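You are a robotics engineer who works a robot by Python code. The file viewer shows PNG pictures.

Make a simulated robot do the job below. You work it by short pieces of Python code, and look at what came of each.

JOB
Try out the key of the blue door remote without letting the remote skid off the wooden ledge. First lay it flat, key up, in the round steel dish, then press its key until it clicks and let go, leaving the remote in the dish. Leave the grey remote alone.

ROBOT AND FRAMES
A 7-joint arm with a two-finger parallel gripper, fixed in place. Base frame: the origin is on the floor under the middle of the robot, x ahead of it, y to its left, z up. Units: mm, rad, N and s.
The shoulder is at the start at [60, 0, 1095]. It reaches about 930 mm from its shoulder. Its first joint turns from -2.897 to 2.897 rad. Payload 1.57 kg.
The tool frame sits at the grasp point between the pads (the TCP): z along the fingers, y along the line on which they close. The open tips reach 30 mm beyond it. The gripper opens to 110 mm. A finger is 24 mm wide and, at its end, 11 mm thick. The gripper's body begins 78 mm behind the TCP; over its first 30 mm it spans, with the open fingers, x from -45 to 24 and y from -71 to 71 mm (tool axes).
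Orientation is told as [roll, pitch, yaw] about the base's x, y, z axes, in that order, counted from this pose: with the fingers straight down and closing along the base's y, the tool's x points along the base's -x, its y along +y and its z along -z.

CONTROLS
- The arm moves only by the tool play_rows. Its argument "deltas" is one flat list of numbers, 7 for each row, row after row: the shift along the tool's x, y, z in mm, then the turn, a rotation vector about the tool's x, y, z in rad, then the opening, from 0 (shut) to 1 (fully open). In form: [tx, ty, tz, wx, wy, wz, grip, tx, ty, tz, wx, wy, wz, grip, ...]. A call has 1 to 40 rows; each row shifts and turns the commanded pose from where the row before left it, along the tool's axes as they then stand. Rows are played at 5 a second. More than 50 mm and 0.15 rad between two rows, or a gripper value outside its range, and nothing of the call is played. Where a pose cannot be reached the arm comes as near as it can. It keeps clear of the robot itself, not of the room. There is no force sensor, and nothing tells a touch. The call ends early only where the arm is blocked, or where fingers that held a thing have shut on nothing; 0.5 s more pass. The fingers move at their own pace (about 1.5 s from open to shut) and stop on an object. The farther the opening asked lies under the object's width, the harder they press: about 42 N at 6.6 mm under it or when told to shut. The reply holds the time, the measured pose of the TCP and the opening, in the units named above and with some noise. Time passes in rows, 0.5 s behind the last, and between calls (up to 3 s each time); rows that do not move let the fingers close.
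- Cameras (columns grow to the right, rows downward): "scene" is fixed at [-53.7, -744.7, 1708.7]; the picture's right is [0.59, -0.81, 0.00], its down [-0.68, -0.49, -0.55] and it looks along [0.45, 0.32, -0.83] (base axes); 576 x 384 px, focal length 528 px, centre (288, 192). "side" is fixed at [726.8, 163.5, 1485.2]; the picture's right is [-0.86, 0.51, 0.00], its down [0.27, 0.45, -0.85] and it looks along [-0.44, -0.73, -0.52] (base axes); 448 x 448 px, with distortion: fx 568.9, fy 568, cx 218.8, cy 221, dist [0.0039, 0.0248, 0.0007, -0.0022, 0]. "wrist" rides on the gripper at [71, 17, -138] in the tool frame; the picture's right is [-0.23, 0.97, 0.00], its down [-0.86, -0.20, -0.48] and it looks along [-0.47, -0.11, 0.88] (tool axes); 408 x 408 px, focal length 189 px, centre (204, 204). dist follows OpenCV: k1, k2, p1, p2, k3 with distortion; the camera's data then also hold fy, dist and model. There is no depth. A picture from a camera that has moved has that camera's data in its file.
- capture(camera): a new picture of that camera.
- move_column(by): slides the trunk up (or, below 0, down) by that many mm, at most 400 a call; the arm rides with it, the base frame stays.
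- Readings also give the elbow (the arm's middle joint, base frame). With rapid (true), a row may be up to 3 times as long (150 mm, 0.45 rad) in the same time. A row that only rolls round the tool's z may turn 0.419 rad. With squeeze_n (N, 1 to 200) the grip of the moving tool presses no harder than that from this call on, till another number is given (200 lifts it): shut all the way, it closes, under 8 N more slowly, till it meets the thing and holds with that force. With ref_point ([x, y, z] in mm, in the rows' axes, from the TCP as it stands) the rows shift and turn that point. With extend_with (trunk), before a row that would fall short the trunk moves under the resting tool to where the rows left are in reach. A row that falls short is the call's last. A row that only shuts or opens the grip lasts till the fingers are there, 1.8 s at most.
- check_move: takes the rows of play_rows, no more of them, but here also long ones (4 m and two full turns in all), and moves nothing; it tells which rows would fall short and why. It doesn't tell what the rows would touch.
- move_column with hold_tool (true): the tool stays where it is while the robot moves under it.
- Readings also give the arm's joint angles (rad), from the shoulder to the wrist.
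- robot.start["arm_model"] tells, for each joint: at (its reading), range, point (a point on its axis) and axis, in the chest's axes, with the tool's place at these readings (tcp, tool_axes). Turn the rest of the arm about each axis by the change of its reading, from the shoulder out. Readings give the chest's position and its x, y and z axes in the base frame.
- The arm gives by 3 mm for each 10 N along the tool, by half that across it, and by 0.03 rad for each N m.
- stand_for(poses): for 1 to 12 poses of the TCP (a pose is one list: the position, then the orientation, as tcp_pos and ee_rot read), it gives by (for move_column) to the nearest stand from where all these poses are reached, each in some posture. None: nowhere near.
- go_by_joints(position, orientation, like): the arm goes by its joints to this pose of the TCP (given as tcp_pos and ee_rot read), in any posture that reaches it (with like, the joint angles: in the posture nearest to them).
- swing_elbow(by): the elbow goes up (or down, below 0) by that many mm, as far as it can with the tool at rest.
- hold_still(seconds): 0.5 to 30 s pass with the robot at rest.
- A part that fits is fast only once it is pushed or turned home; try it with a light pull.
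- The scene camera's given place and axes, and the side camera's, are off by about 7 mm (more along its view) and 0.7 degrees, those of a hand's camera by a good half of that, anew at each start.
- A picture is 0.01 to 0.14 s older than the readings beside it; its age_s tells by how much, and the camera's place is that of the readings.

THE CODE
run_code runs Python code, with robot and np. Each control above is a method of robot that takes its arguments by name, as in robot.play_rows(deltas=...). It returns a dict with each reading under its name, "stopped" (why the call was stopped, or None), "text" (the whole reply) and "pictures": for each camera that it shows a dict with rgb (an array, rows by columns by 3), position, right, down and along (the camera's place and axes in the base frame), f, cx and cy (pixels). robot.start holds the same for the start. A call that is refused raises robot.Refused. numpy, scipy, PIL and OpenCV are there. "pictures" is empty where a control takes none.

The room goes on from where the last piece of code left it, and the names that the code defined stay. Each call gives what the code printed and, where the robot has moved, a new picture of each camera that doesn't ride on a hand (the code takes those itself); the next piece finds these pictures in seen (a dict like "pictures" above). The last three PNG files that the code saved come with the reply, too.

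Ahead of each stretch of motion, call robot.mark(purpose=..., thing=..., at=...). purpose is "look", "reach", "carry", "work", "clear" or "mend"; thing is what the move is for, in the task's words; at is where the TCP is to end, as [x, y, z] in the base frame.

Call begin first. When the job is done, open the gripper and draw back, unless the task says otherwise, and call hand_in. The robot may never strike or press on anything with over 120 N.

Request:
begin()

```text
The code runs in /workdir/runs/start0.
time: 0.0
tcp_pos: [199.8, -485.7, 1181.6]
ee_rot: [0.0, 0.001, 0.0]
width: 110.1
joint angles: [1.293, 0.272, 0.126, 1.14, -0.01, 1.604, -1.283]
elbow: [96.4, -131.4, 1376.8]
trunk travel left (down, up): [-502.0, 88.0]
chest position: [-0.7, 0.5, 1094.2]
chest axes: [[1.0, 0.0002, 0.0], [-0.0002, 1.0, 0.0001], [0.0, -0.0001, 1.0]]
at 0 s; pictures: scene, side
```

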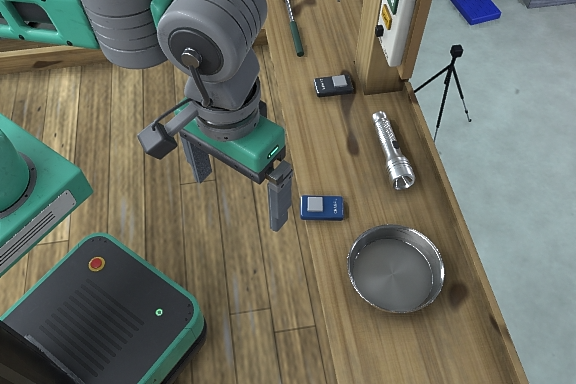

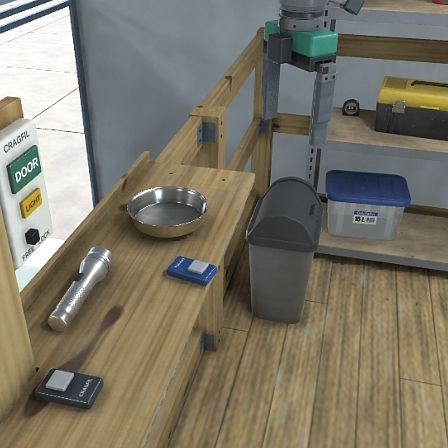

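```python
import cv2, pprint
from PIL import Image
print(robot.start.keys())
pprint.pprint({k:v for k,v in robot.start.items() if k not in('pictures',)})
P={}
for c in ['scene','side','wrist']:
    r=robot.capture(camera=c)
    P[c]=r['pictures'][c]
    print(c,{k:v for k,v in P[c].items() if k!='rgb'})
def crop(p,x0,y0,x1,y1,s,name,grid=True):
    im=p['rgb'] if isinstance(p,dict) else p
    im=np.clip(np.asarray(im),0,255).astype(np.uint8)[y0:y1,x0:x1]
    im=cv2.resize(im,None,fx=s,fy=s,interpolation=cv2.INTER_CUBIC)
    Image.fromarray(im).save(name)
crop(P['scene'],270,150,470,330,5,'a.png')
crop(P['side'],110,160,250,300,7,'b.png')
crop(P['wrist'],0,0,408,408,2,'c.png')
```

```text
dict_keys(['stopped', 'text', 'time', 'tcp_pos', 'ee_rot', 'width', 'joint angles', 'elbow', 'trunk travel left (down, up)', 'chest position', 'chest axes', 'pictures', 'arm_model'])
{'arm_model': {'at': [1.29346,
                      0.27227,
                      0.12601,
                      1.14005,
                      -0.01117,
                      1.60326,
                      -1.28247],
               'axis': [[0.0, -0.0001, -1.0],
                        [0.9618, 0.2738, 0.0],
                        [0.9618, 0.2738, 0.0],
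                        [0.9618, 0.2738, 0.0],
                        [0.0089, -0.0314, -0.9995],
                        [0.9587, 0.2844, -0.0004],
                        [-0.0003, -0.0002, -1.0]],
               'point': [[60.0, 0.1, -164.0],
                         [60.0, 0.1, 0.1],
                         [71.5, -40.4, 150.7],
                         [97.5, -131.6, 280.5],
                         [177.3, -412.0, 327.1],
                         [199.3, -486.0, 329.7],
                         [199.3, -486.0, 259.7]],
               'range': [[-2.86234, 2.86234],
                         [-1.46608, 2.05949],
                         [-0.45379, 1.65806],
                         [0.03491, 2.56563],
                         [-1.46608, 1.46608],
                         [-2.00713, 2.00713],
                         [-3.00197, 3.00197]],
               'slides': [False, False, False, False, False, False, False],
               'tcp': [199.2, -486.1, 86.7],
               'tool_axes': [[-1.0, -0.0001, 0.0003],
                             [-0.0001, 1.0, -0.0002],
                             [-0.0003, -0.0002, -1.0]]},
 'chest axes': [[1.0, 0.0002, 0.0],
                [-0.0002, 1.0, 0.0001],
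                [0.0, -0.0001, 1.0]],
 'chest position': [-0.7, 0.5, 1094.2],
 'ee_rot': [0.0, 0.001, 0.0],
 'elbow': [96.4, -131.4, 1376.8],
 'joint angles': [1.293, 0.272, 0.126, 1.14, -0.01, 1.604, -1.283],
 'stopped': None,
 'tcp_pos': [199.8, -485.7, 1181.6],
 'text': 'time: 0.0\n'
         'tcp_pos: [199.8, -485.7, 1181.6]\n'
         'ee_rot: [0.0, 0.001, 0.0]\n'
         'width: 110.1\n'
         'joint angles: [1.293, 0.272, 0.126, 1.14, -0.01, 1.604, -1.283]\n'
         'elbow: [96.4, -131.4, 1376.8]\n'
         'trunk travel left (down, up): [-502.0, 88.0]\n'
         'chest position: [-0.7, 0.5, 1094.2]\n'
         'chest axes: [[1.0, 0.0002, 0.0], [-0.0002, 1.0, 0.0001], [0.0, '
         '-0.0001, 1.0]]',
 'time': 0.0,
 'trunk travel left (down, up)': [-502.0, 88.0],
 'width': 110.1}
scene {'position': array([ -53.7, -744.7, 1708.7]), 'right': array([ 0.5871, -0.8095,  0.    ]), 'down': array([-0.6758, -0.4901, -0.5505]), 'along': array([ 0.4456,  0.3232, -0.8348]), 'f': 527.5, 'cx': 288.0, 'cy': 192.0, 'age_s': 0.124}
side {'position': array([ 726.8,  163.5, 1485.2]), 'right': array([-0.8588,  0.5124,  0.    ]), 'down': array([ 0.2664,  0.4466, -0.8542]), 'along': array([-0.4376, -0.7335, -0.52  ]), 'f': 568.9, 'cx': 218.8, 'cy': 221.0, 'fy': 568.0, 'dist': array([ 0.0039,  0.0248,  0.0007, -0.0022,  0.    ]), 'model': 'radial', 'age_s': 0.103}
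wrist {'position': array([ 128.8, -470.4, 1319.4]), 'right': array([ 0.2273,  0.9738, -0.0013]), 'down': array([ 0.8556, -0.1991,  0.4779]), 'along': array([ 0.4651, -0.1097, -0.8784]), 'f': 188.8, 'cx': 204.0, 'cy': 204.0, 'age_s': 0.1}
at 0 s; pictures: a.png, b.png, c.png
```

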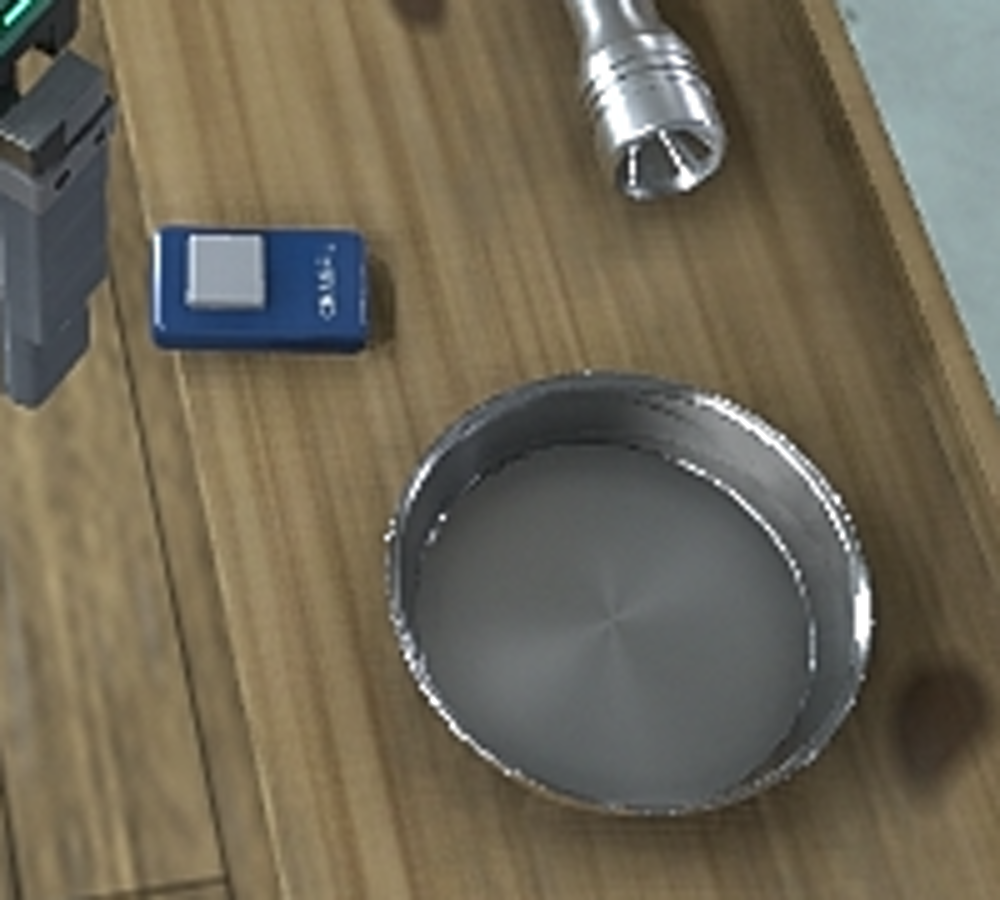

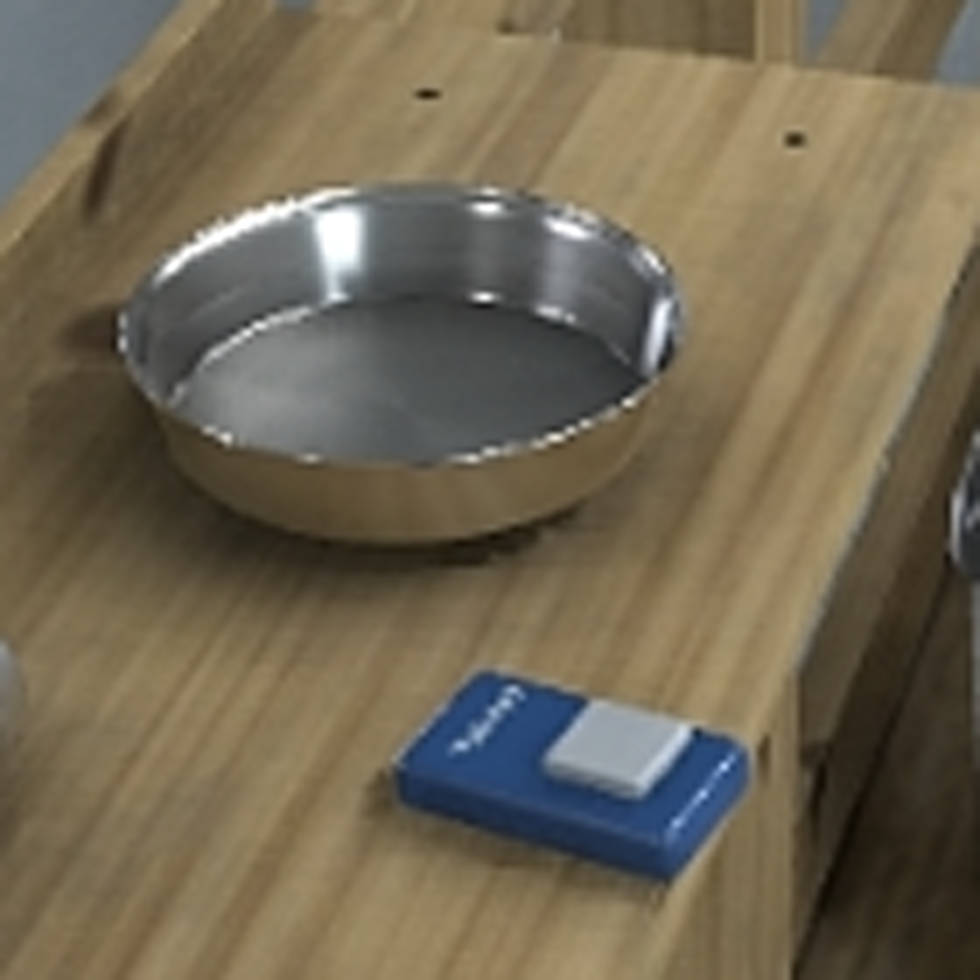

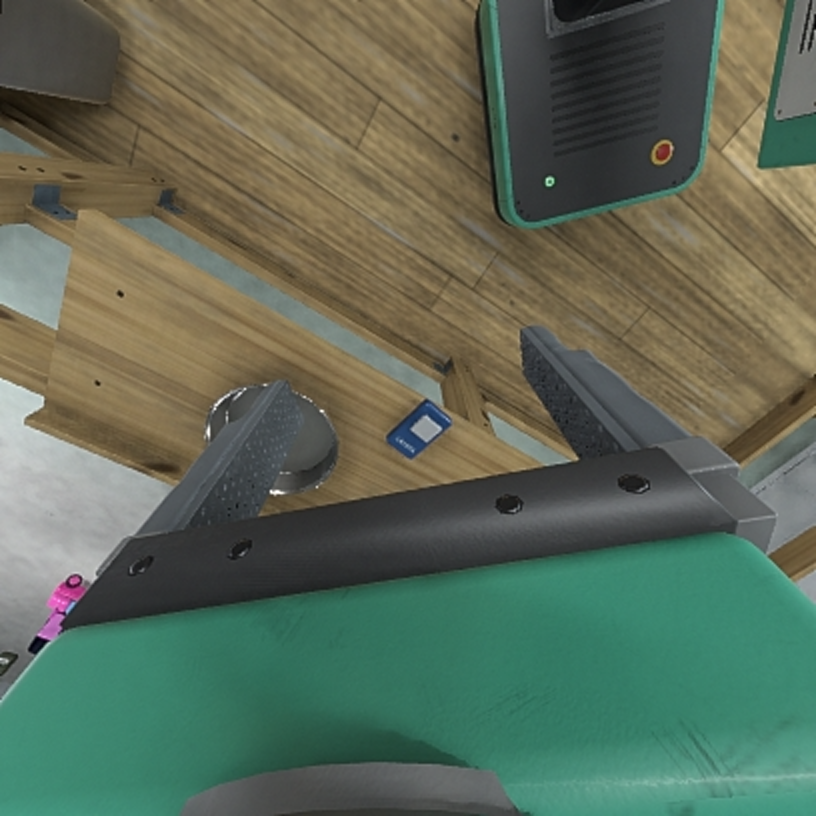

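```python
def avg(c,n=8):
    ims=[]
    for i in range(n):
        r=robot.capture(camera=c); p=r['pictures'][c]; ims.append(np.asarray(p['rgb']).astype(float))
    p=dict(p); p['rgb']=np.mean(ims,0); return p
P0={c:avg(c) for c in ['scene','side','wrist']}
def Kof(p):
    return np.array([[p['f'],0,p['cx']],[0,p.get('fy',p['f']),p['cy']],[0,0,1.]]), np.array(p.get('dist',np.zeros(5)),float)
def Rof(p): return np.array([p['right'],p['down'],p['along']],float)
def ray(p,uv):
    K,d=Kof(p)
    xy=cv2.undistortPoints(np.array([[uv]],float),K,d)[0,0]
    v=Rof(p).T@np.array([xy[0],xy[1],1.]); return np.array(p['position'],float), v/np.linalg.norm(v)
def proj(p,X):
    K,d=Kof(p); X=np.atleast_2d(X).astype(float)
    Xc=(X-np.array(p['position']))@Rof(p).T
    return cv2.projectPoints(Xc,np.zeros(3),np.zeros(3),K,d)[0][:,0]
def tri(obs):
    A=np.zeros((3,3));b=np.zeros(3)
    for p,uv in obs:
        o,v=ray(p,uv); M=np.eye(3)-np.outer(v,v); A+=M;b+=M@o
    X=np.linalg.solve(A,b)
    res=[]
    for p,uv in obs:
        o,v=ray(p,uv); res.append(np.linalg.norm(np.cross(X-o,v)))
    return X,np.round(res,1)
def onz(p,uv,z):
    o,v=ray(p,uv); return o+v*(z-o[2])/v[2]
np.set_printoptions(precision=3,suppress=True)
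crop(P0['scene'],292,180,352,235,16,'a.png')
crop(P0['side'],160,245,224,295,16,'b.png')
crop(P0['wrist'],180,190,240,240,16,'c.png')
print(robot.capture(camera='wrist')['text'])
```

```text
taken
at 0 s; pictures: a.png, b.png, c.png
```

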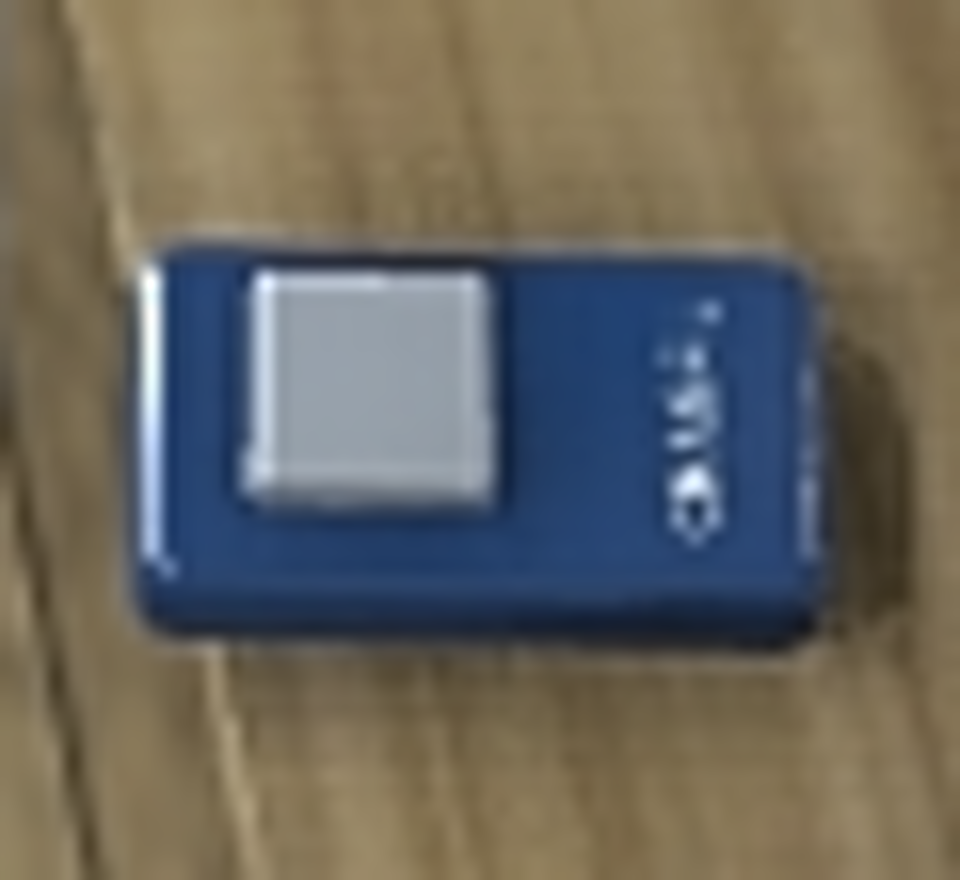

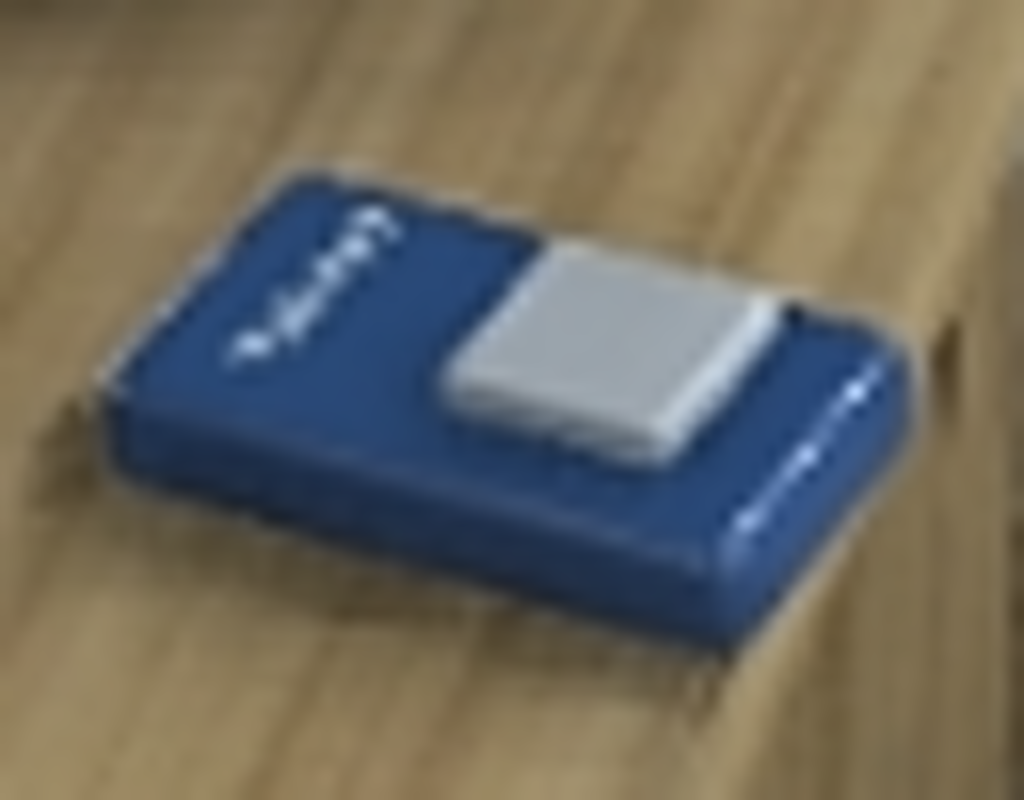

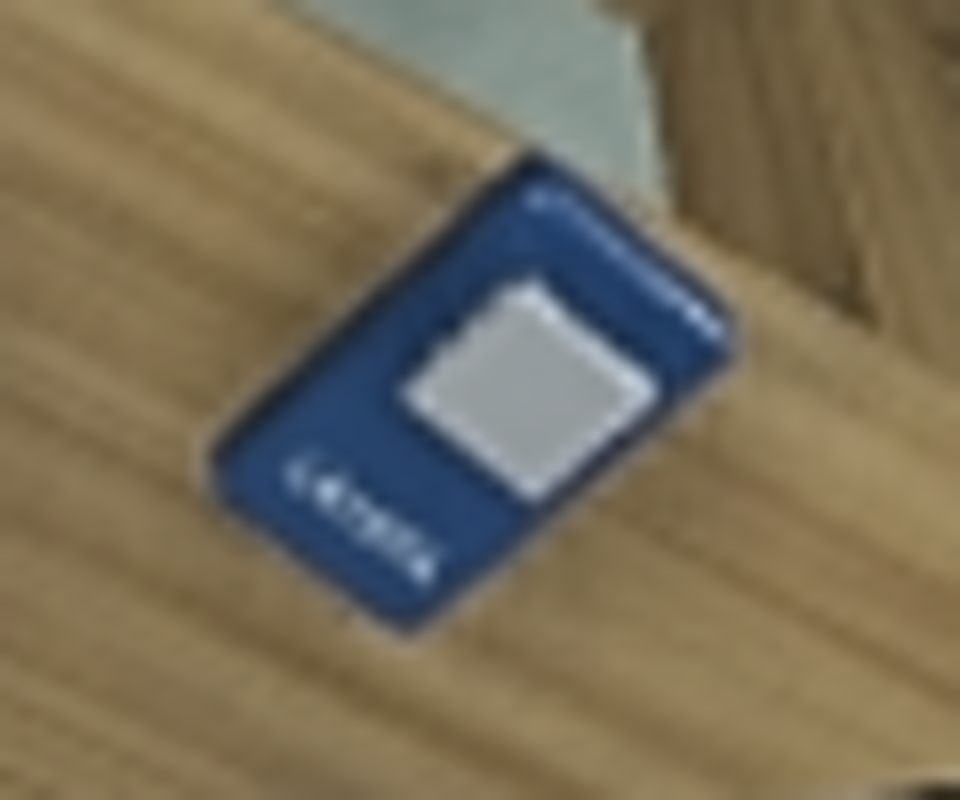

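```python
S,D,W=P0['scene'],P0['side'],P0['wrist']
fs=lambda x,y:(292+x/16,180+y/16)
fd=lambda x,y:(160+x/16,245+y/16)
fw=lambda x,y:(180+x/16,190+y/16)
pts={'k_edge_far':(fs(252,270),fd(668,442),fw(660,392)),
'k_in_far':(fs(490,272),fd(442,378),fw(532,505)),
'k_in_near':(fs(493,484),fd(558,238),fw(402,398)),
'k_edge_near':(fs(248,482),fd(778,295),fw(530,283)),
'b_edge_far':(fs(138,243),fd(722,575),fw(745,345)),
'b_in_far':(fs(815,255),fd(95,395),fw(410,645)),
'b_in_near':(fs(828,598),fd(300,165),fw(205,485)),
'b_edge_near':(fs(135,590),fd(915,335),fw(538,172))}
X={}
for k,(a,b,c) in pts.items():
    X[k],r=tri([(S,a),(D,b),(W,c)])
    print(k,X[k],r,tri([(S,a),(D,b)]),tri([(W,c),(D,b)]))
crop(S,340,215,455,320,8,'a.png')
crop(D,120,178,216,246,10,'b.png')
crop(W,0,80,280,280,4,'c.png')
```

```text
k_edge_far [ 369.823 -483.221  938.022] [3.  2.6 2.4] (array([ 371.081, -481.705,  939.117]), array([2.3, 2.3])) (array([ 370.064, -485.69 ,  936.05 ]), array([1.4, 1.4]))
k_in_far [ 384.503 -504.868  938.447] [3.4 2.1 2.8] (array([ 385.745, -502.708,  939.381]), array([2.1, 2.1])) (array([ 384.808, -507.85 ,  936.102]), array([0.6, 0.6]))
k_in_near [ 362.198 -520.132  938.28 ] [3.4 2.6 2.9] (array([ 363.711, -518.107,  939.348]), array([2.3, 2.3])) (array([ 362.365, -523.274,  935.716]), array([1.2, 1.2]))
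k_edge_near [ 347.459 -498.501  938.317] [3.2 3.4 2.5] (array([ 348.908, -497.139,  939.465]), array([2.8, 2.8])) (array([ 347.759, -501.154,  936.213]), array([2., 2.]))
b_edge_far [ 370.146 -469.353  930.166] [4.1 3.9 2.9] (array([ 371.726, -467.584,  931.613]), array([3.5, 3.5])) (array([ 370.636, -472.479,  927.726]), array([2.2, 2.2]))
b_in_far [ 411.633 -529.981  930.626] [3.4 2.2 2.9] (array([ 412.907, -527.808,  931.636]), array([2., 2.])) (array([ 411.98 , -533.114,  928.2  ]), array([0.7, 0.7]))
b_in_near [ 374.942 -554.517  931.363] [2.9 2.4 2.7] (array([ 376.388, -552.787,  932.411]), array([2., 2.])) (array([ 375.071, -557.493,  928.959]), array([1.3, 1.3]))
b_edge_near [ 333.493 -494.107  930.865] [3.4 3.5 2.3] (array([ 334.844, -492.796,  931.869]), array([3.1, 3.1])) (array([ 333.934, -496.755,  928.808]), array([2., 2.]))
at 0 s; pictures: a.png, b.png, c.png
```

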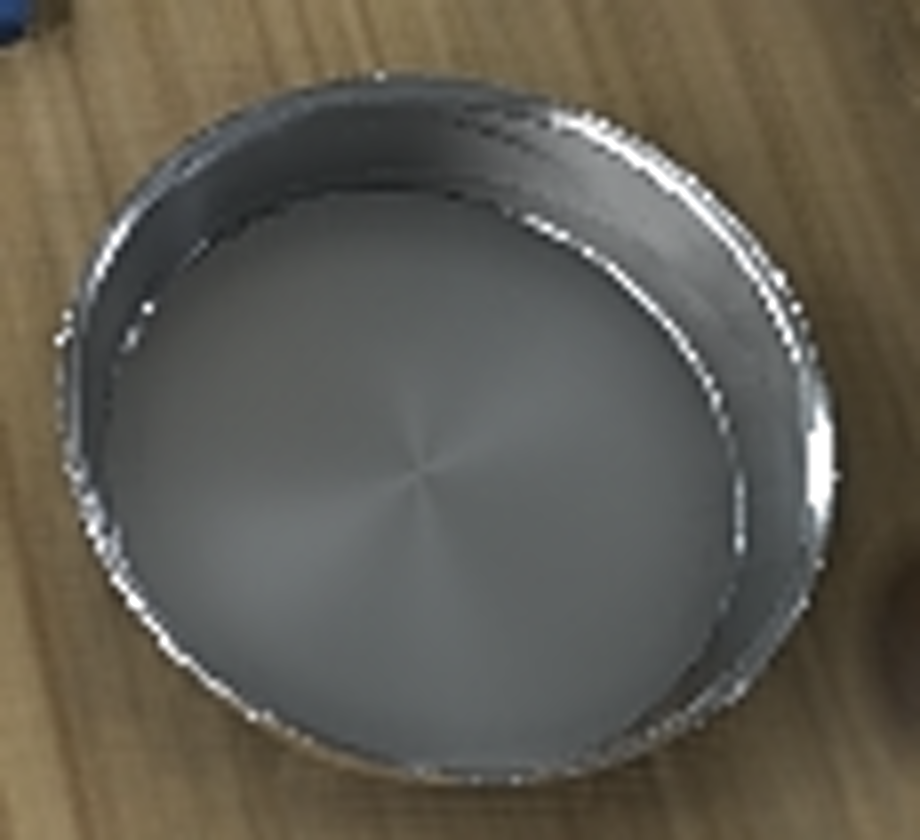

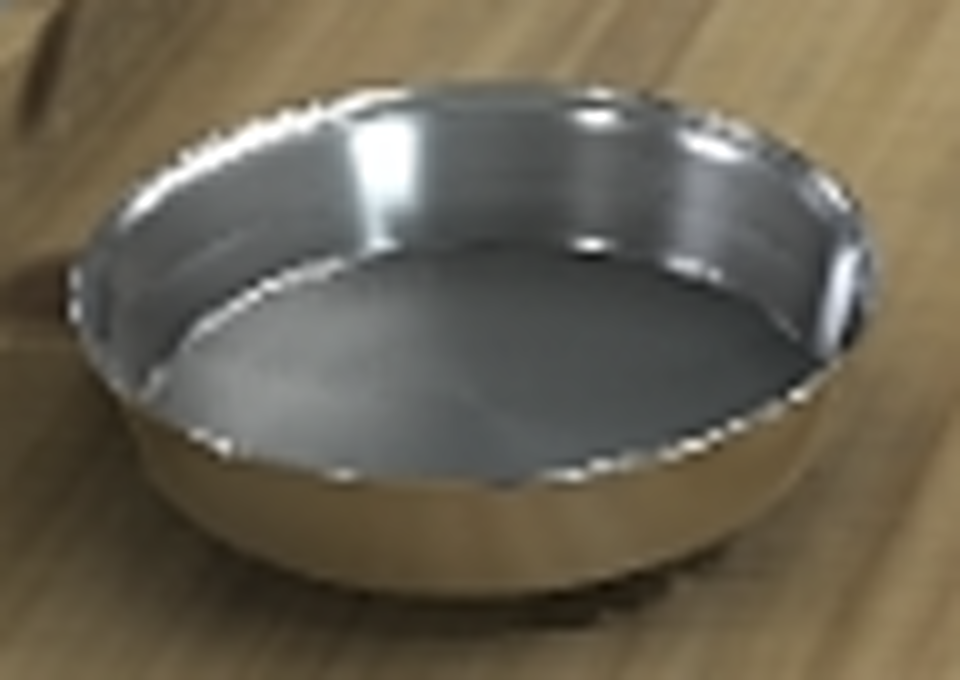

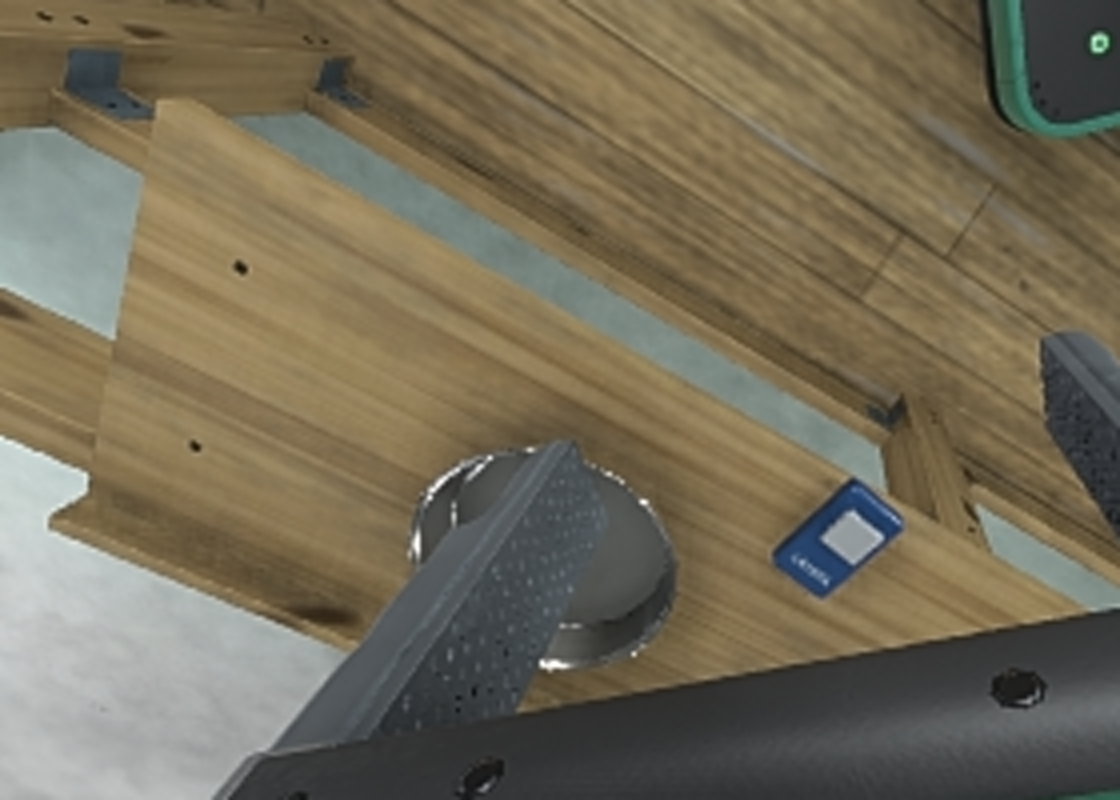

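```python
from scipy.optimize import least_squares
from scipy.spatial.transform import Rotation as Rot
gs=lambda x,y:(340+x/8,215+y/8)
gd=lambda x,y:(120+x/10,178+y/10)
gw=lambda x,y:(x/4,80+y/4)
hd=lambda x,y:(110+x/7,160+y/7)
print('nail1',tri([(D,hd(795,139)),(W,gw(240,267))]))
print('nail2',tri([(D,hd(427,94)),(W,gw(195,446))]))
print('dish centre floor',tri([(S,gs(420,472)),(D,gd(462,397))]))
rimS=[gs(*q) for q in [(380,72),(560,105),(690,175),(785,275),(838,470),(815,595),(745,698),(510,785),(255,718),(130,605),(70,470),(58,340),(110,220),(230,115)]]
rimD=[gd(*q) for q in [(68,295),(125,200),(280,110),(480,78),(620,90),(745,125),(840,190),(880,270),(805,398),(690,450),(560,482),(340,478),(220,447),(120,390)]]
rimW=[gw(*q) for q in [(410,545),(425,490),(475,456),(520,447),(620,477),(665,525),(678,580),(660,630),(610,662),(555,670)]]
flS=[gs(*q) for q in [(148,308),(205,245),(360,190),(530,220),(640,298),(715,395),(742,500),(725,610),(640,730)]]
flD=[gd(*q) for q in [(150,385),(200,328),(280,283),(380,248),(590,247),(690,268),(790,330)]]
def fitc(sets,x0):
    def f(x):
        return [np.linalg.norm(onz(p,uv,x[2])[:2]-x[:2])-x[3] for p,L in sets for uv in L]
    r=least_squares(f,x0); return r.x,np.abs(r.fun).mean()
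print('rim',fitc([(S,rimS),(D,rimD),(W,rimW)],[350,-670,950,75]))
print('rim SD',fitc([(S,rimS),(D,rimD)],[350,-670,950,75]))
print('floor SD',fitc([(S,flS),(D,flD)],[350,-670,920,65]))
# remote's thickness from the side view
for z in (912,915,918,921): print(z,(proj(D,[370.1,-469.4,z])[0]-proj(D,[370.1,-469.4,930.2])[0])*16)
crop(S,0,0,576,384,2,'a.png'); crop(D,0,0,448,448,2,'b.png')
```

```text
nail1 (array([ 143.072, -790.736,  909.071]), array([2.3, 2.3]))
nail2 (array([ 229.727, -876.911,  910.016]), array([1.9, 1.9]))
dish centre floor (array([ 336.968, -674.167,  931.019]), array([5., 5.]))
rim (array([ 333.032, -675.025,  958.542,   75.876]), np.float64(2.1830074367561094))
rim SD (array([ 334.465, -673.555,  959.52 ,   75.672]), np.float64(1.763595901981617))
floor SD (array([ 335.266, -673.111,  931.76 ,   62.843]), np.float64(2.1034772380571147))
912 [  1.776 144.014]
915 [  1.486 120.479]
918 [ 1.195 96.864]
921 [ 0.903 73.169]
at 0 s; pictures: a.png, b.png
```

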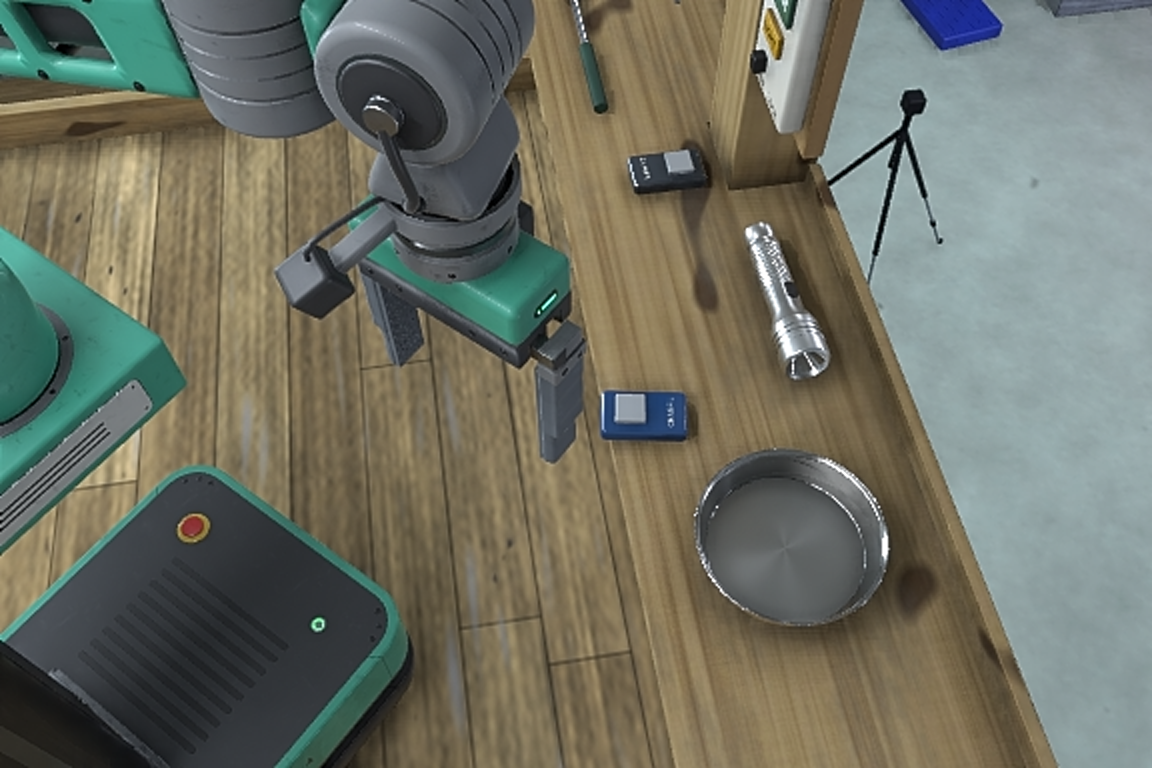

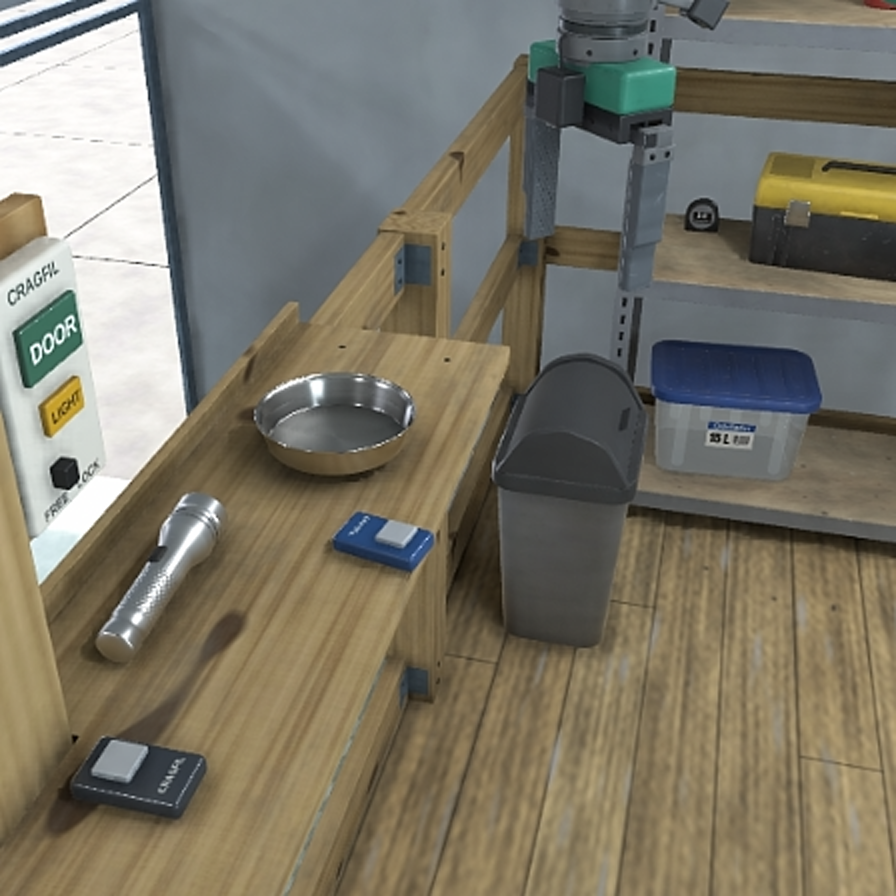

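```python
crop(S,170,120,310,240,8,'a.png'); crop(D,250,30,350,155,8,'b.png'); crop(W,110,140,330,260,5,'c.png')
```

```text
at 0 s; pictures: a.png, b.png, c.png
```

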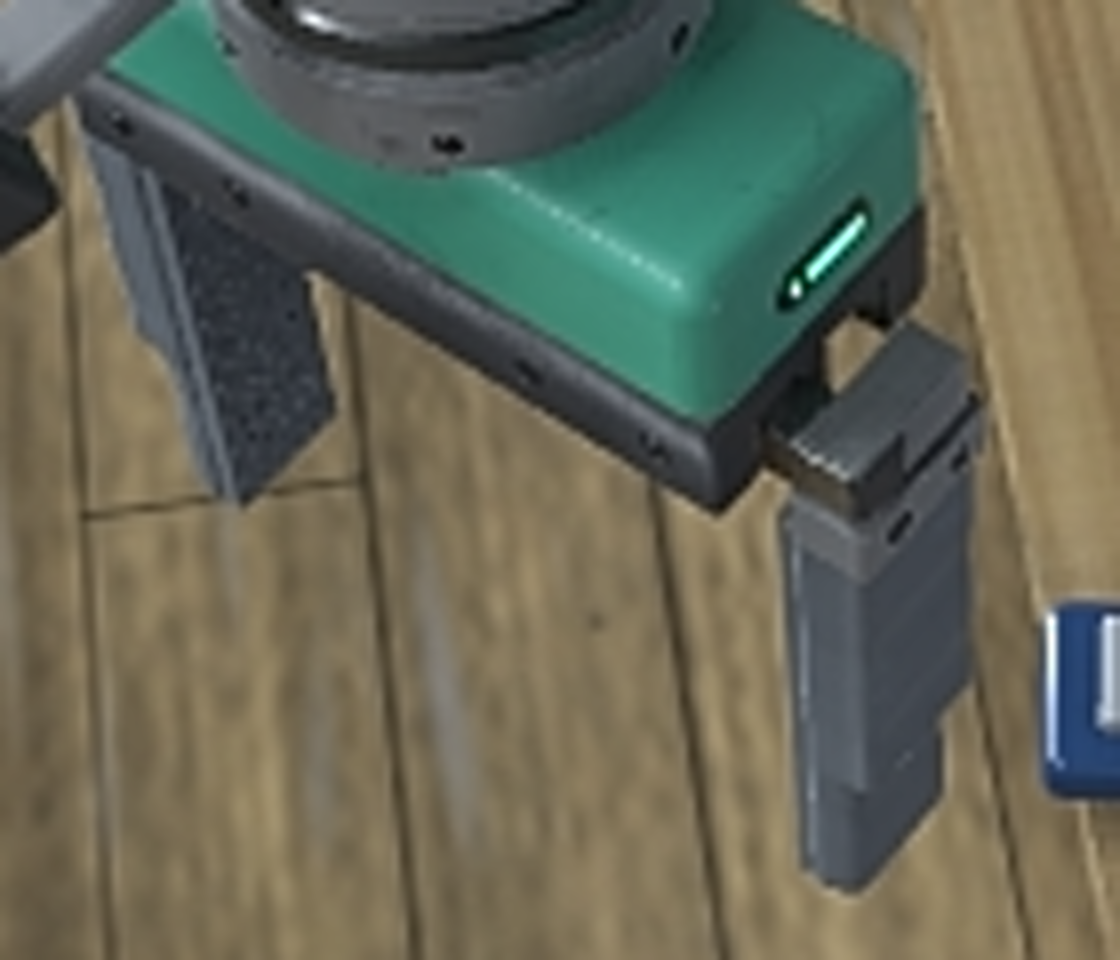

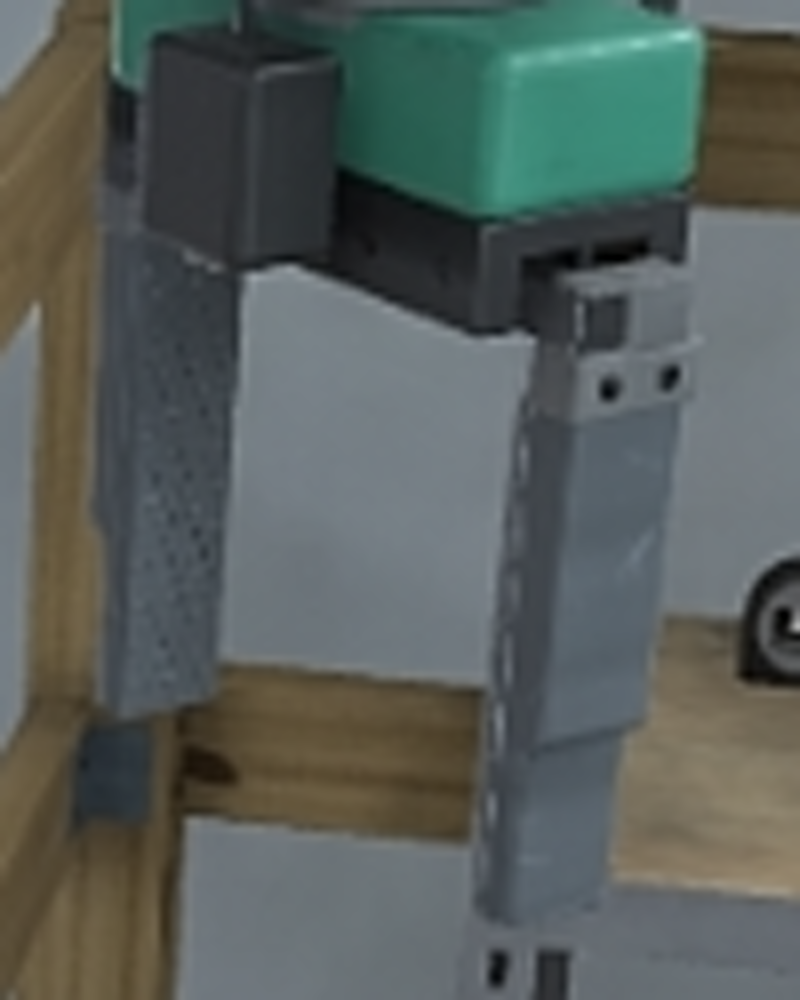

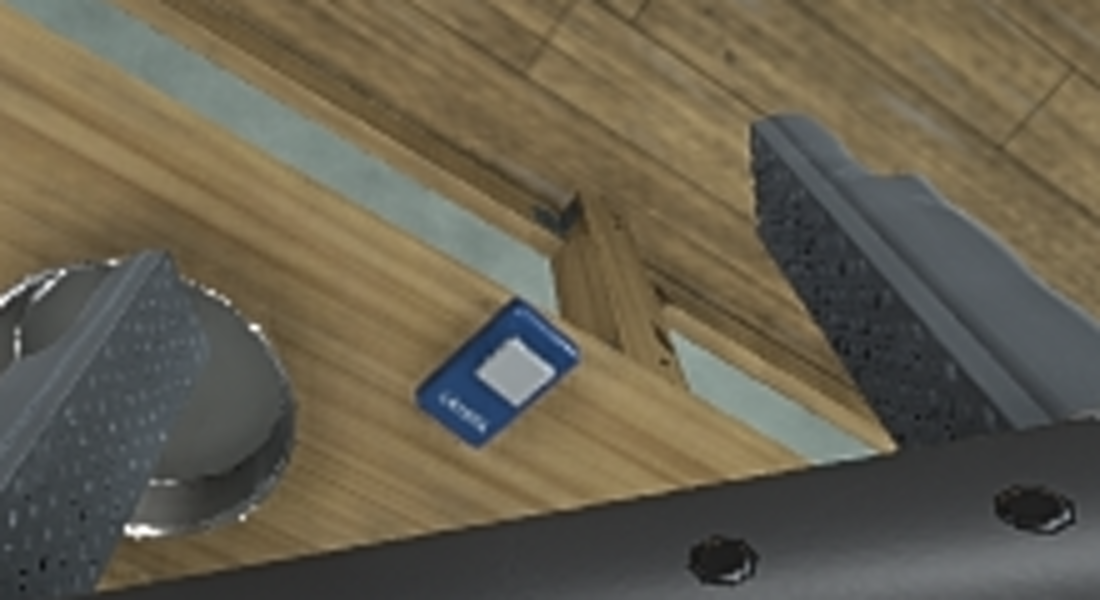

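```python
crop(S,305,60,425,200,7,'a.png'); crop(D,20,235,150,420,6,'b.png')
def ortho(p,z,x0=150,x1=650,y0=-850,y1=-250,res=1.0):
    xs=np.arange(x0,x1,res); ys=np.arange(y1,y0,-res)
    gx,gy=np.meshgrid(xs,ys); Xw=np.stack([gx,gy,np.full_like(gx,z,dtype=float)],-1).reshape(-1,3)
    K,d=Kof(p); Xc=(Xw-np.array(p['position']))@Rof(p).T
    x=Xc[:,0]/Xc[:,2];y=Xc[:,1]/Xc[:,2];r2=x*x+y*y
    k=1+d[0]*r2+d[1]*r2*r2+d[4]*r2**3
    xd=x*k+2*d[2]*x*y+d[3]*(r2+2*x*x); yd=y*k+d[2]*(r2+2*y*y)+2*d[3]*x*y
    u=(K[0,0]*xd+K[0,2]-0.5).reshape(gx.shape).astype(np.float32); v=(K[1,1]*yd+K[1,2]-0.5).reshape(gx.shape).astype(np.float32)
    return cv2.remap(np.asarray(p['rgb']).astype(np.float32),u,v,cv2.INTER_CUBIC)
Image.fromarray(np.clip(np.hstack([ortho(p,914) for p in (S,D,W)]),0,255).astype(np.uint8)).save('c.png')
```

```text
at 0 s; pictures: a.png, b.png, c.png
```

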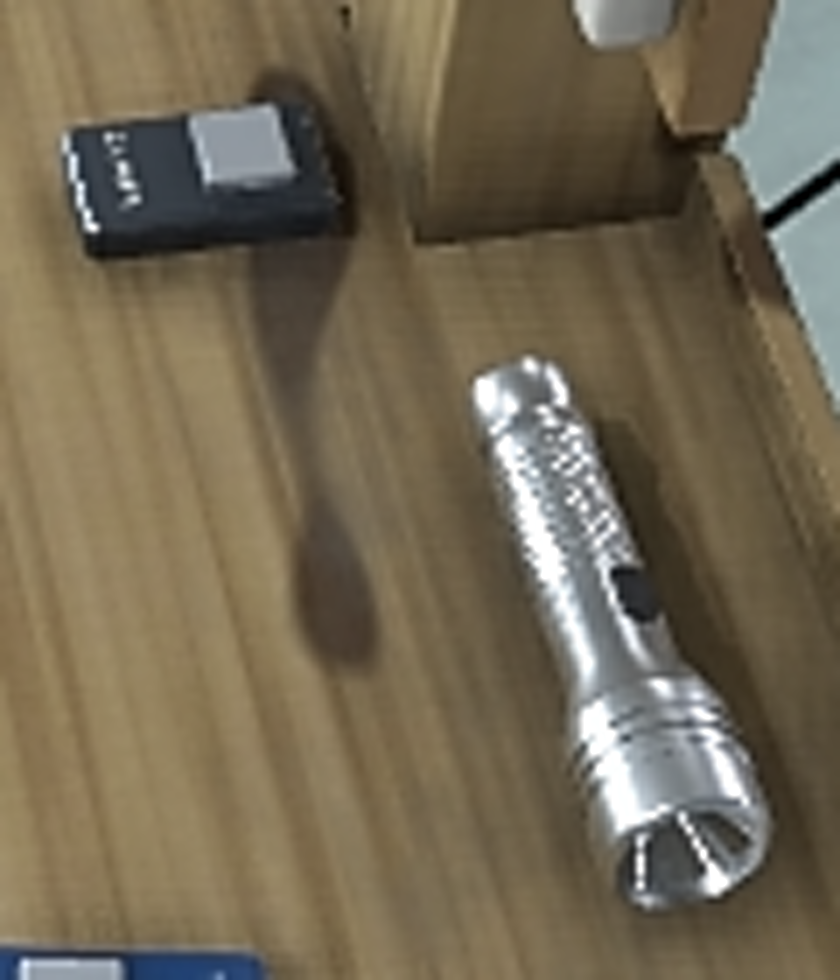

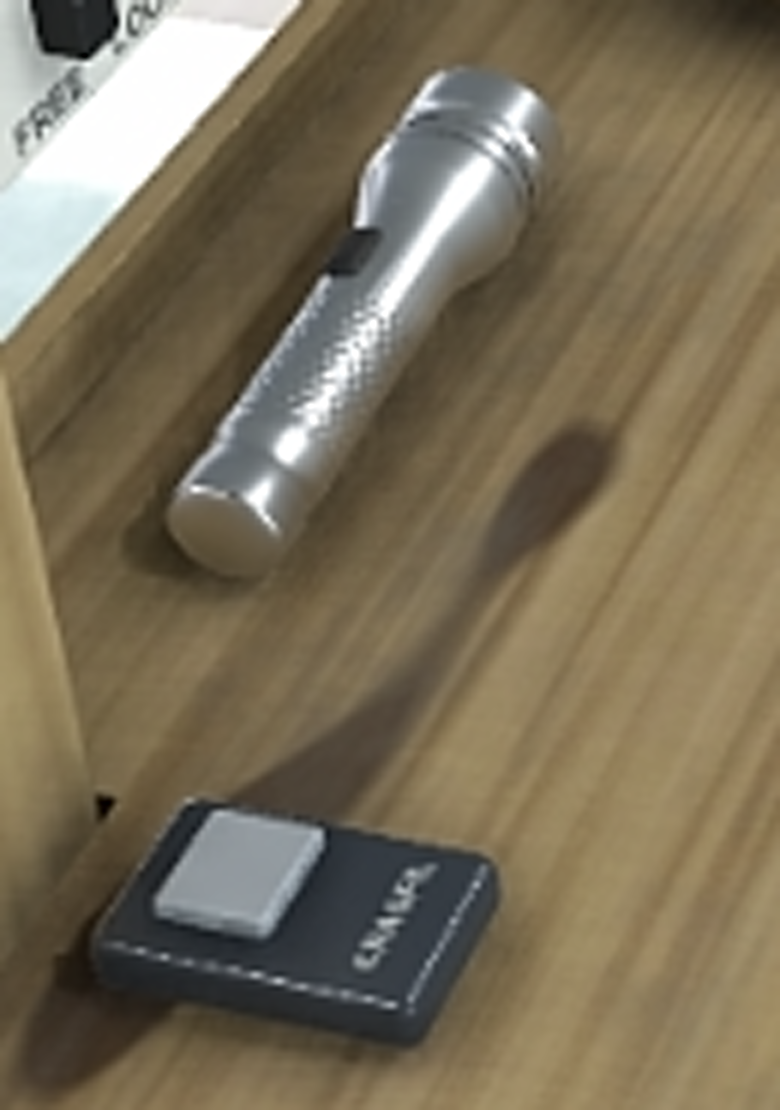

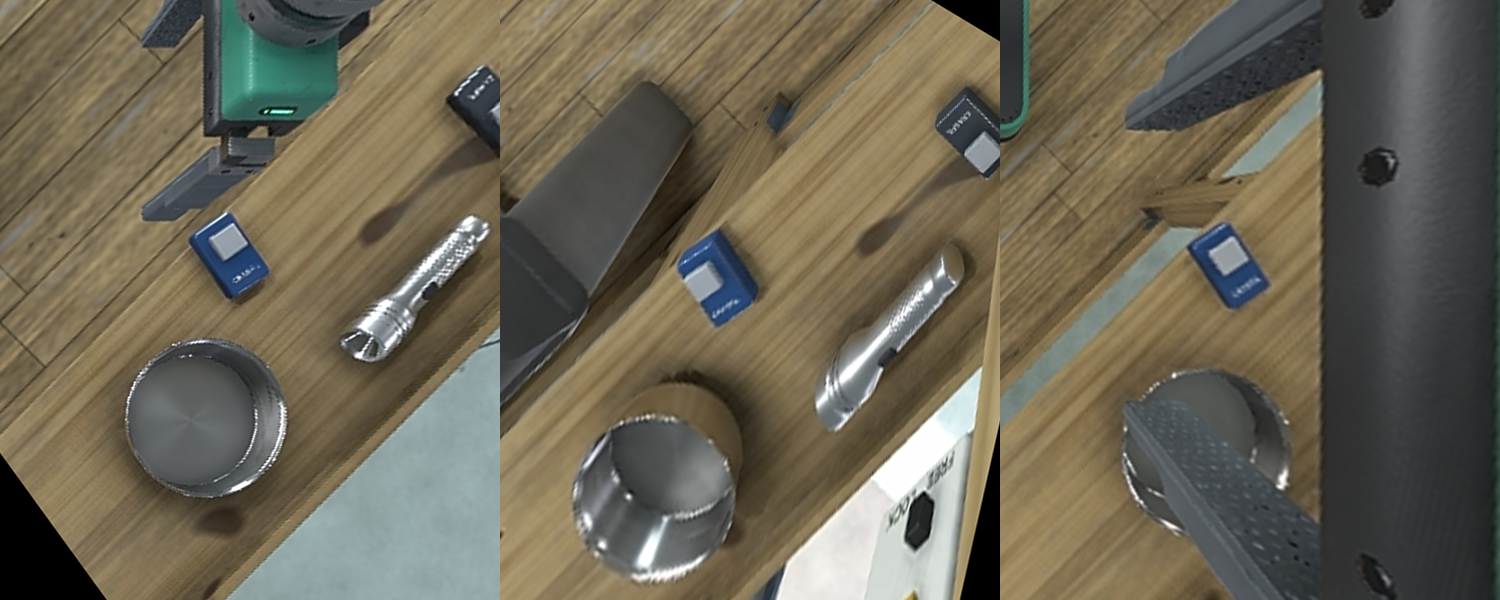

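```python
def Rtool(rpy):
    return Rot.from_euler('xyz',rpy).as_matrix()@np.diag([-1.,1,-1])
def corr(p,x):
    q=dict(p); R=Rof(p)
    U,_,Vt=np.linalg.svd(R); R=U@Vt
    q['position']=np.array(p['position'])+R.T@x[:3]
    R2=Rot.from_rotvec(x[3:]).as_matrix()@R
    q['right'],q['down'],q['along']=R2
    return q
as_=lambda x,y:(170+x/8,120+y/8); ad=lambda x,y:(250+x/8,30+y/8); aw=lambda x,y:(110+x/5,140+y/5)
bs=lambda x,y:(305+x/7,60+y/7); bd=lambda x,y:(20+x/6,235+y/6); h2=lambda x,y:(x/2,y/2)
T0=np.array([199.6,-485.8,1181.4])
known=[('S',as_(242,506),T0+[-12,55,-30]),('S',as_(337,412),T0+[12,55,-30]),('S',as_(852,897),T0+[-12,-66,-30]),('S',as_(945,797),T0+[12,-66,-30]),
('D',ad(122,718),T0+[12,-55,-30]),('D',ad(218,700),T0+[-12,-55,-30]),('D',ad(505,927),T0+[12,66,-30]),('D',ad(602,907),T0+[-12,66,-30]),
('W',aw(168,252),T0+[-12,-55,-30]),('W',aw(211,345),T0+[12,-55,-30]),('W',aw(752,124),T0+[-12,55,-30]),('W',aw(757,232),T0+[12,55,-30])]
free={k:{'S':a,'D':b,'W':c} for k,(a,b,c) in pts.items()}
free.update({'nail1':{'D':hd(795,139),'W':gw(240,267)},'nail2':{'D':hd(427,94),'W':gw(195,446)},
'knot1':{'S':bs(335,595),'D':bd(560,482)},'knot2':{'S':(270+940/5,150+725/5)},
'knot3':{'S':h2(988,645),'D':hd(103,170),'W':gw(325,615)},
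'g1':{'S':bs(190,113),'D':bd(265,926)},'g2':{'S':bs(276,103),'D':bd(152,905)},'g3':{'S':bs(296,172),'D':bd(215,809)},'g4':{'S':bs(206,183),'D':bd(326,826)},
'tsw':{'S':bs(637,590),'D':bd(355,246)},
'dishc':{'S':gs(420,472),'D':gd(462,397)},
'f1':{'S':as_(85,518),'W':aw(1072,70)},'f2':{'S':as_(360,484),'W':aw(1002,148)},'f3':{'S':as_(598,623),'W':aw(729,56)},
'f4':{'S':h2(632,651),'W':aw(527,73)},'f5':{'S':h2(460,629),'W':gw(993,186)},'f6':{'S':h2(539,617),'W':gw(948,255)},
'estop':{'S':h2(192,527),'W':h2(663,152)},'led':{'S':h2(318,624),'W':gw(1100,43)}})
del free['knot2']
C0={'S':S,'D':D,'W':W}
for c,uv,Xk in known: print(c,proj(C0[c],Xk)[0]-uv)
names=list(free)
def cams(x): return {c:corr(C0[c],x[6*i:6*i+6]) for i,c in enumerate('SDW')}
def fun(x):
    C=cams(x); r=[]
    for i,c in enumerate('SDW'):
        s=1 if c!='W' else .55
        r+=list(x[6*i:6*i+3]/(np.array([4,4,6])*s))+list(x[6*i+3:6*i+6]/(0.007*s))
    for c,uv,Xk in known: r+=list((proj(C[c],Xk)[0]-uv)/1.0)
    Pn=x[19:].reshape(-1,3)
    for n,Xn in zip(names,Pn):
        sg=1.2 if n[:4] in('knot','dish','tsw') else 0.4
        for c,uv in free[n].items(): r+=list((proj(C[c],Xn)[0]-uv)/sg)
        if n[0]=='f': r.append(Xn[2]/2)
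        if n[:4] in('nail','knot'): r.append((Xn[2]-x[18])/0.5)
    return np.array(r)
x0=np.r_[np.zeros(18),914,np.concatenate([tri([(C0[c],uv) for c,uv in free[n].items()])[0] for n in names])]
sol=least_squares(fun,x0,x_scale='jac'); xb=sol.x
print(sol.cost,len(sol.fun),xb[:18].reshape(3,6),xb[18])
C=cams(xb)
for n,Xn in zip(names,xb[19:].reshape(-1,3)): print(n,Xn,[np.round(proj(C[c],Xn)[0]-uv,1) for c,uv in free[n].items()])
print('rim',fitc([(C['S'],rimS),(C['D'],rimD),(C['W'],rimW)],[350,-670,950,75]))
print('floor',fitc([(C['S'],flS),(C['D'],flD)],[350,-670,920,65]))
```

```text
S [-0.219  0.833]
S [0.132 0.215]
S [-0.531  0.725]
S [-0.448 -0.7  ]
D [ 4.157 -2.072]
D [ 4.227 -2.56 ]
D [ 4.322 -2.161]
D [ 4.935 -3.018]
W [ 3.575 -2.899]
W [ 3.562 -0.545]
W [ 1.318 -2.708]
W [ 2.44  -0.401]
3446.598970940206 174 [[ -0.767 -20.871   5.602   0.027  -0.     -0.012]
 [ -1.798  -3.505  -2.33    0.002  -0.01    0.008]
 [ -1.302  -5.385   2.414   0.01   -0.012  -0.001]] 920.2987339981482
k_edge_far [ 364.961 -481.703  938.749] [array([-0.3, -0.5]), array([-0.3, -0. ]), array([-0.6, -0.6])]
k_in_far [ 379.518 -503.077  938.836] [array([-0.2, -0.4]), array([-0.5, -0.2]), array([-0.2, -1. ])]
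k_in_near [ 357.443 -518.074  939.038] [array([-0.1, -0.3]), array([-0.3, -0.1]), array([-0.2, -0.6])]
k_edge_near [ 342.811 -496.715  939.382] [array([-0.1, -0.5]), array([0. , 0.1]), array([-0.6, -0.4])]
b_edge_far [ 365.418 -467.917  930.93 ] [array([ 0.3, -0.6]), array([0.3, 0.1]), array([-0.4, -0.4])]
b_in_far [ 406.426 -528.247  930.531] [array([-0.1, -0.6]), array([-0.4, -0.1]), array([-0.4, -1. ])]
b_in_near [ 370.002 -552.416  931.814] [array([-0.3, -0.5]), array([-0.3, -0. ]), array([-0.6, -0.6])]
b_edge_near [ 328.855 -492.229  932.043] [array([ 0.1, -0.6]), array([0. , 0.1]), array([-0.5, -0.5])]
nail1 [ 144.31  -771.997  920.203] [array([ 0.3, -0. ]), array([-0.1,  0.3])]
nail2 [ 228.873 -856.05   920.075] [array([ 0.5, -0. ]), array([-0.1,  0.6])]
knot1 [ 518.692 -479.55   920.122] [array([-0.5, -1.1]), array([-0.1, -1.3])]
knot3 [ 349.606 -839.754  920.796] [array([0.9, 2.1]), array([-1.2,  4.7]), array([ 1.5, -1.7])]
g1 [ 630.642 -361.026  934.192] [array([-0.,  0.]), array([-0., -0.])]
g2 [ 648.954 -379.041  933.628] [array([ 0.1, -0. ]), array([0., 0.])]
g3 [ 629.404 -398.311  934.061] [array([ 0.2, -0.1]), array([0.1, 0.1])]
g4 [ 610.589 -380.23   935.116] [array([ 0.4, -0.2]), array([0.2, 0.1])]
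tsw [ 541.648 -554.463  951.314] [array([ 0.1, -0.1]), array([0.1, 0.1])]
dishc [ 329.674 -672.789  930.377] [array([ 1.3, -0.6]), array([1.6, 0.6])]
f1 [619.82  261.234  -0.303] [array([-0.7, -2.5]), array([-3.5, -2.6])]
f2 [712.112 166.015  -0.422] [array([-0.9, -2.7]), array([-4.1, -2.6])]
f3 [664.112 -38.106   4.809] [array([ 3.2, 14.3]), array([21.8, 15.9])]
f4 [ 459.189 -478.656   -2.026] [array([-0.5, -1.9]), array([-3.6, -1.8])]
f5 [ 325.342 -224.619   -1.347] [array([ 0.4, -1.8]), array([-2.1, -2.9])]
f6 [ 417.912 -318.459   -1.647] [array([-0.3, -2. ]), array([-3.2, -2.3])]
estop [173.647 207.663 125.207] [array([-1.2, -0.8]), array([-1.9,  0.2])]
led [177.879 -60.892  80.389] [array([0.1, 0. ]), array([ 0.1, -0.1])]
rim (array([ 328.771, -671.678,  959.252,   75.242]), np.float64(0.7952784909084566))
floor (array([ 327.581, -672.19 ,  929.655,   63.607]), np.float64(0.6443103233505485))
at 0 s; pictures: none, as the robot has not moved
```

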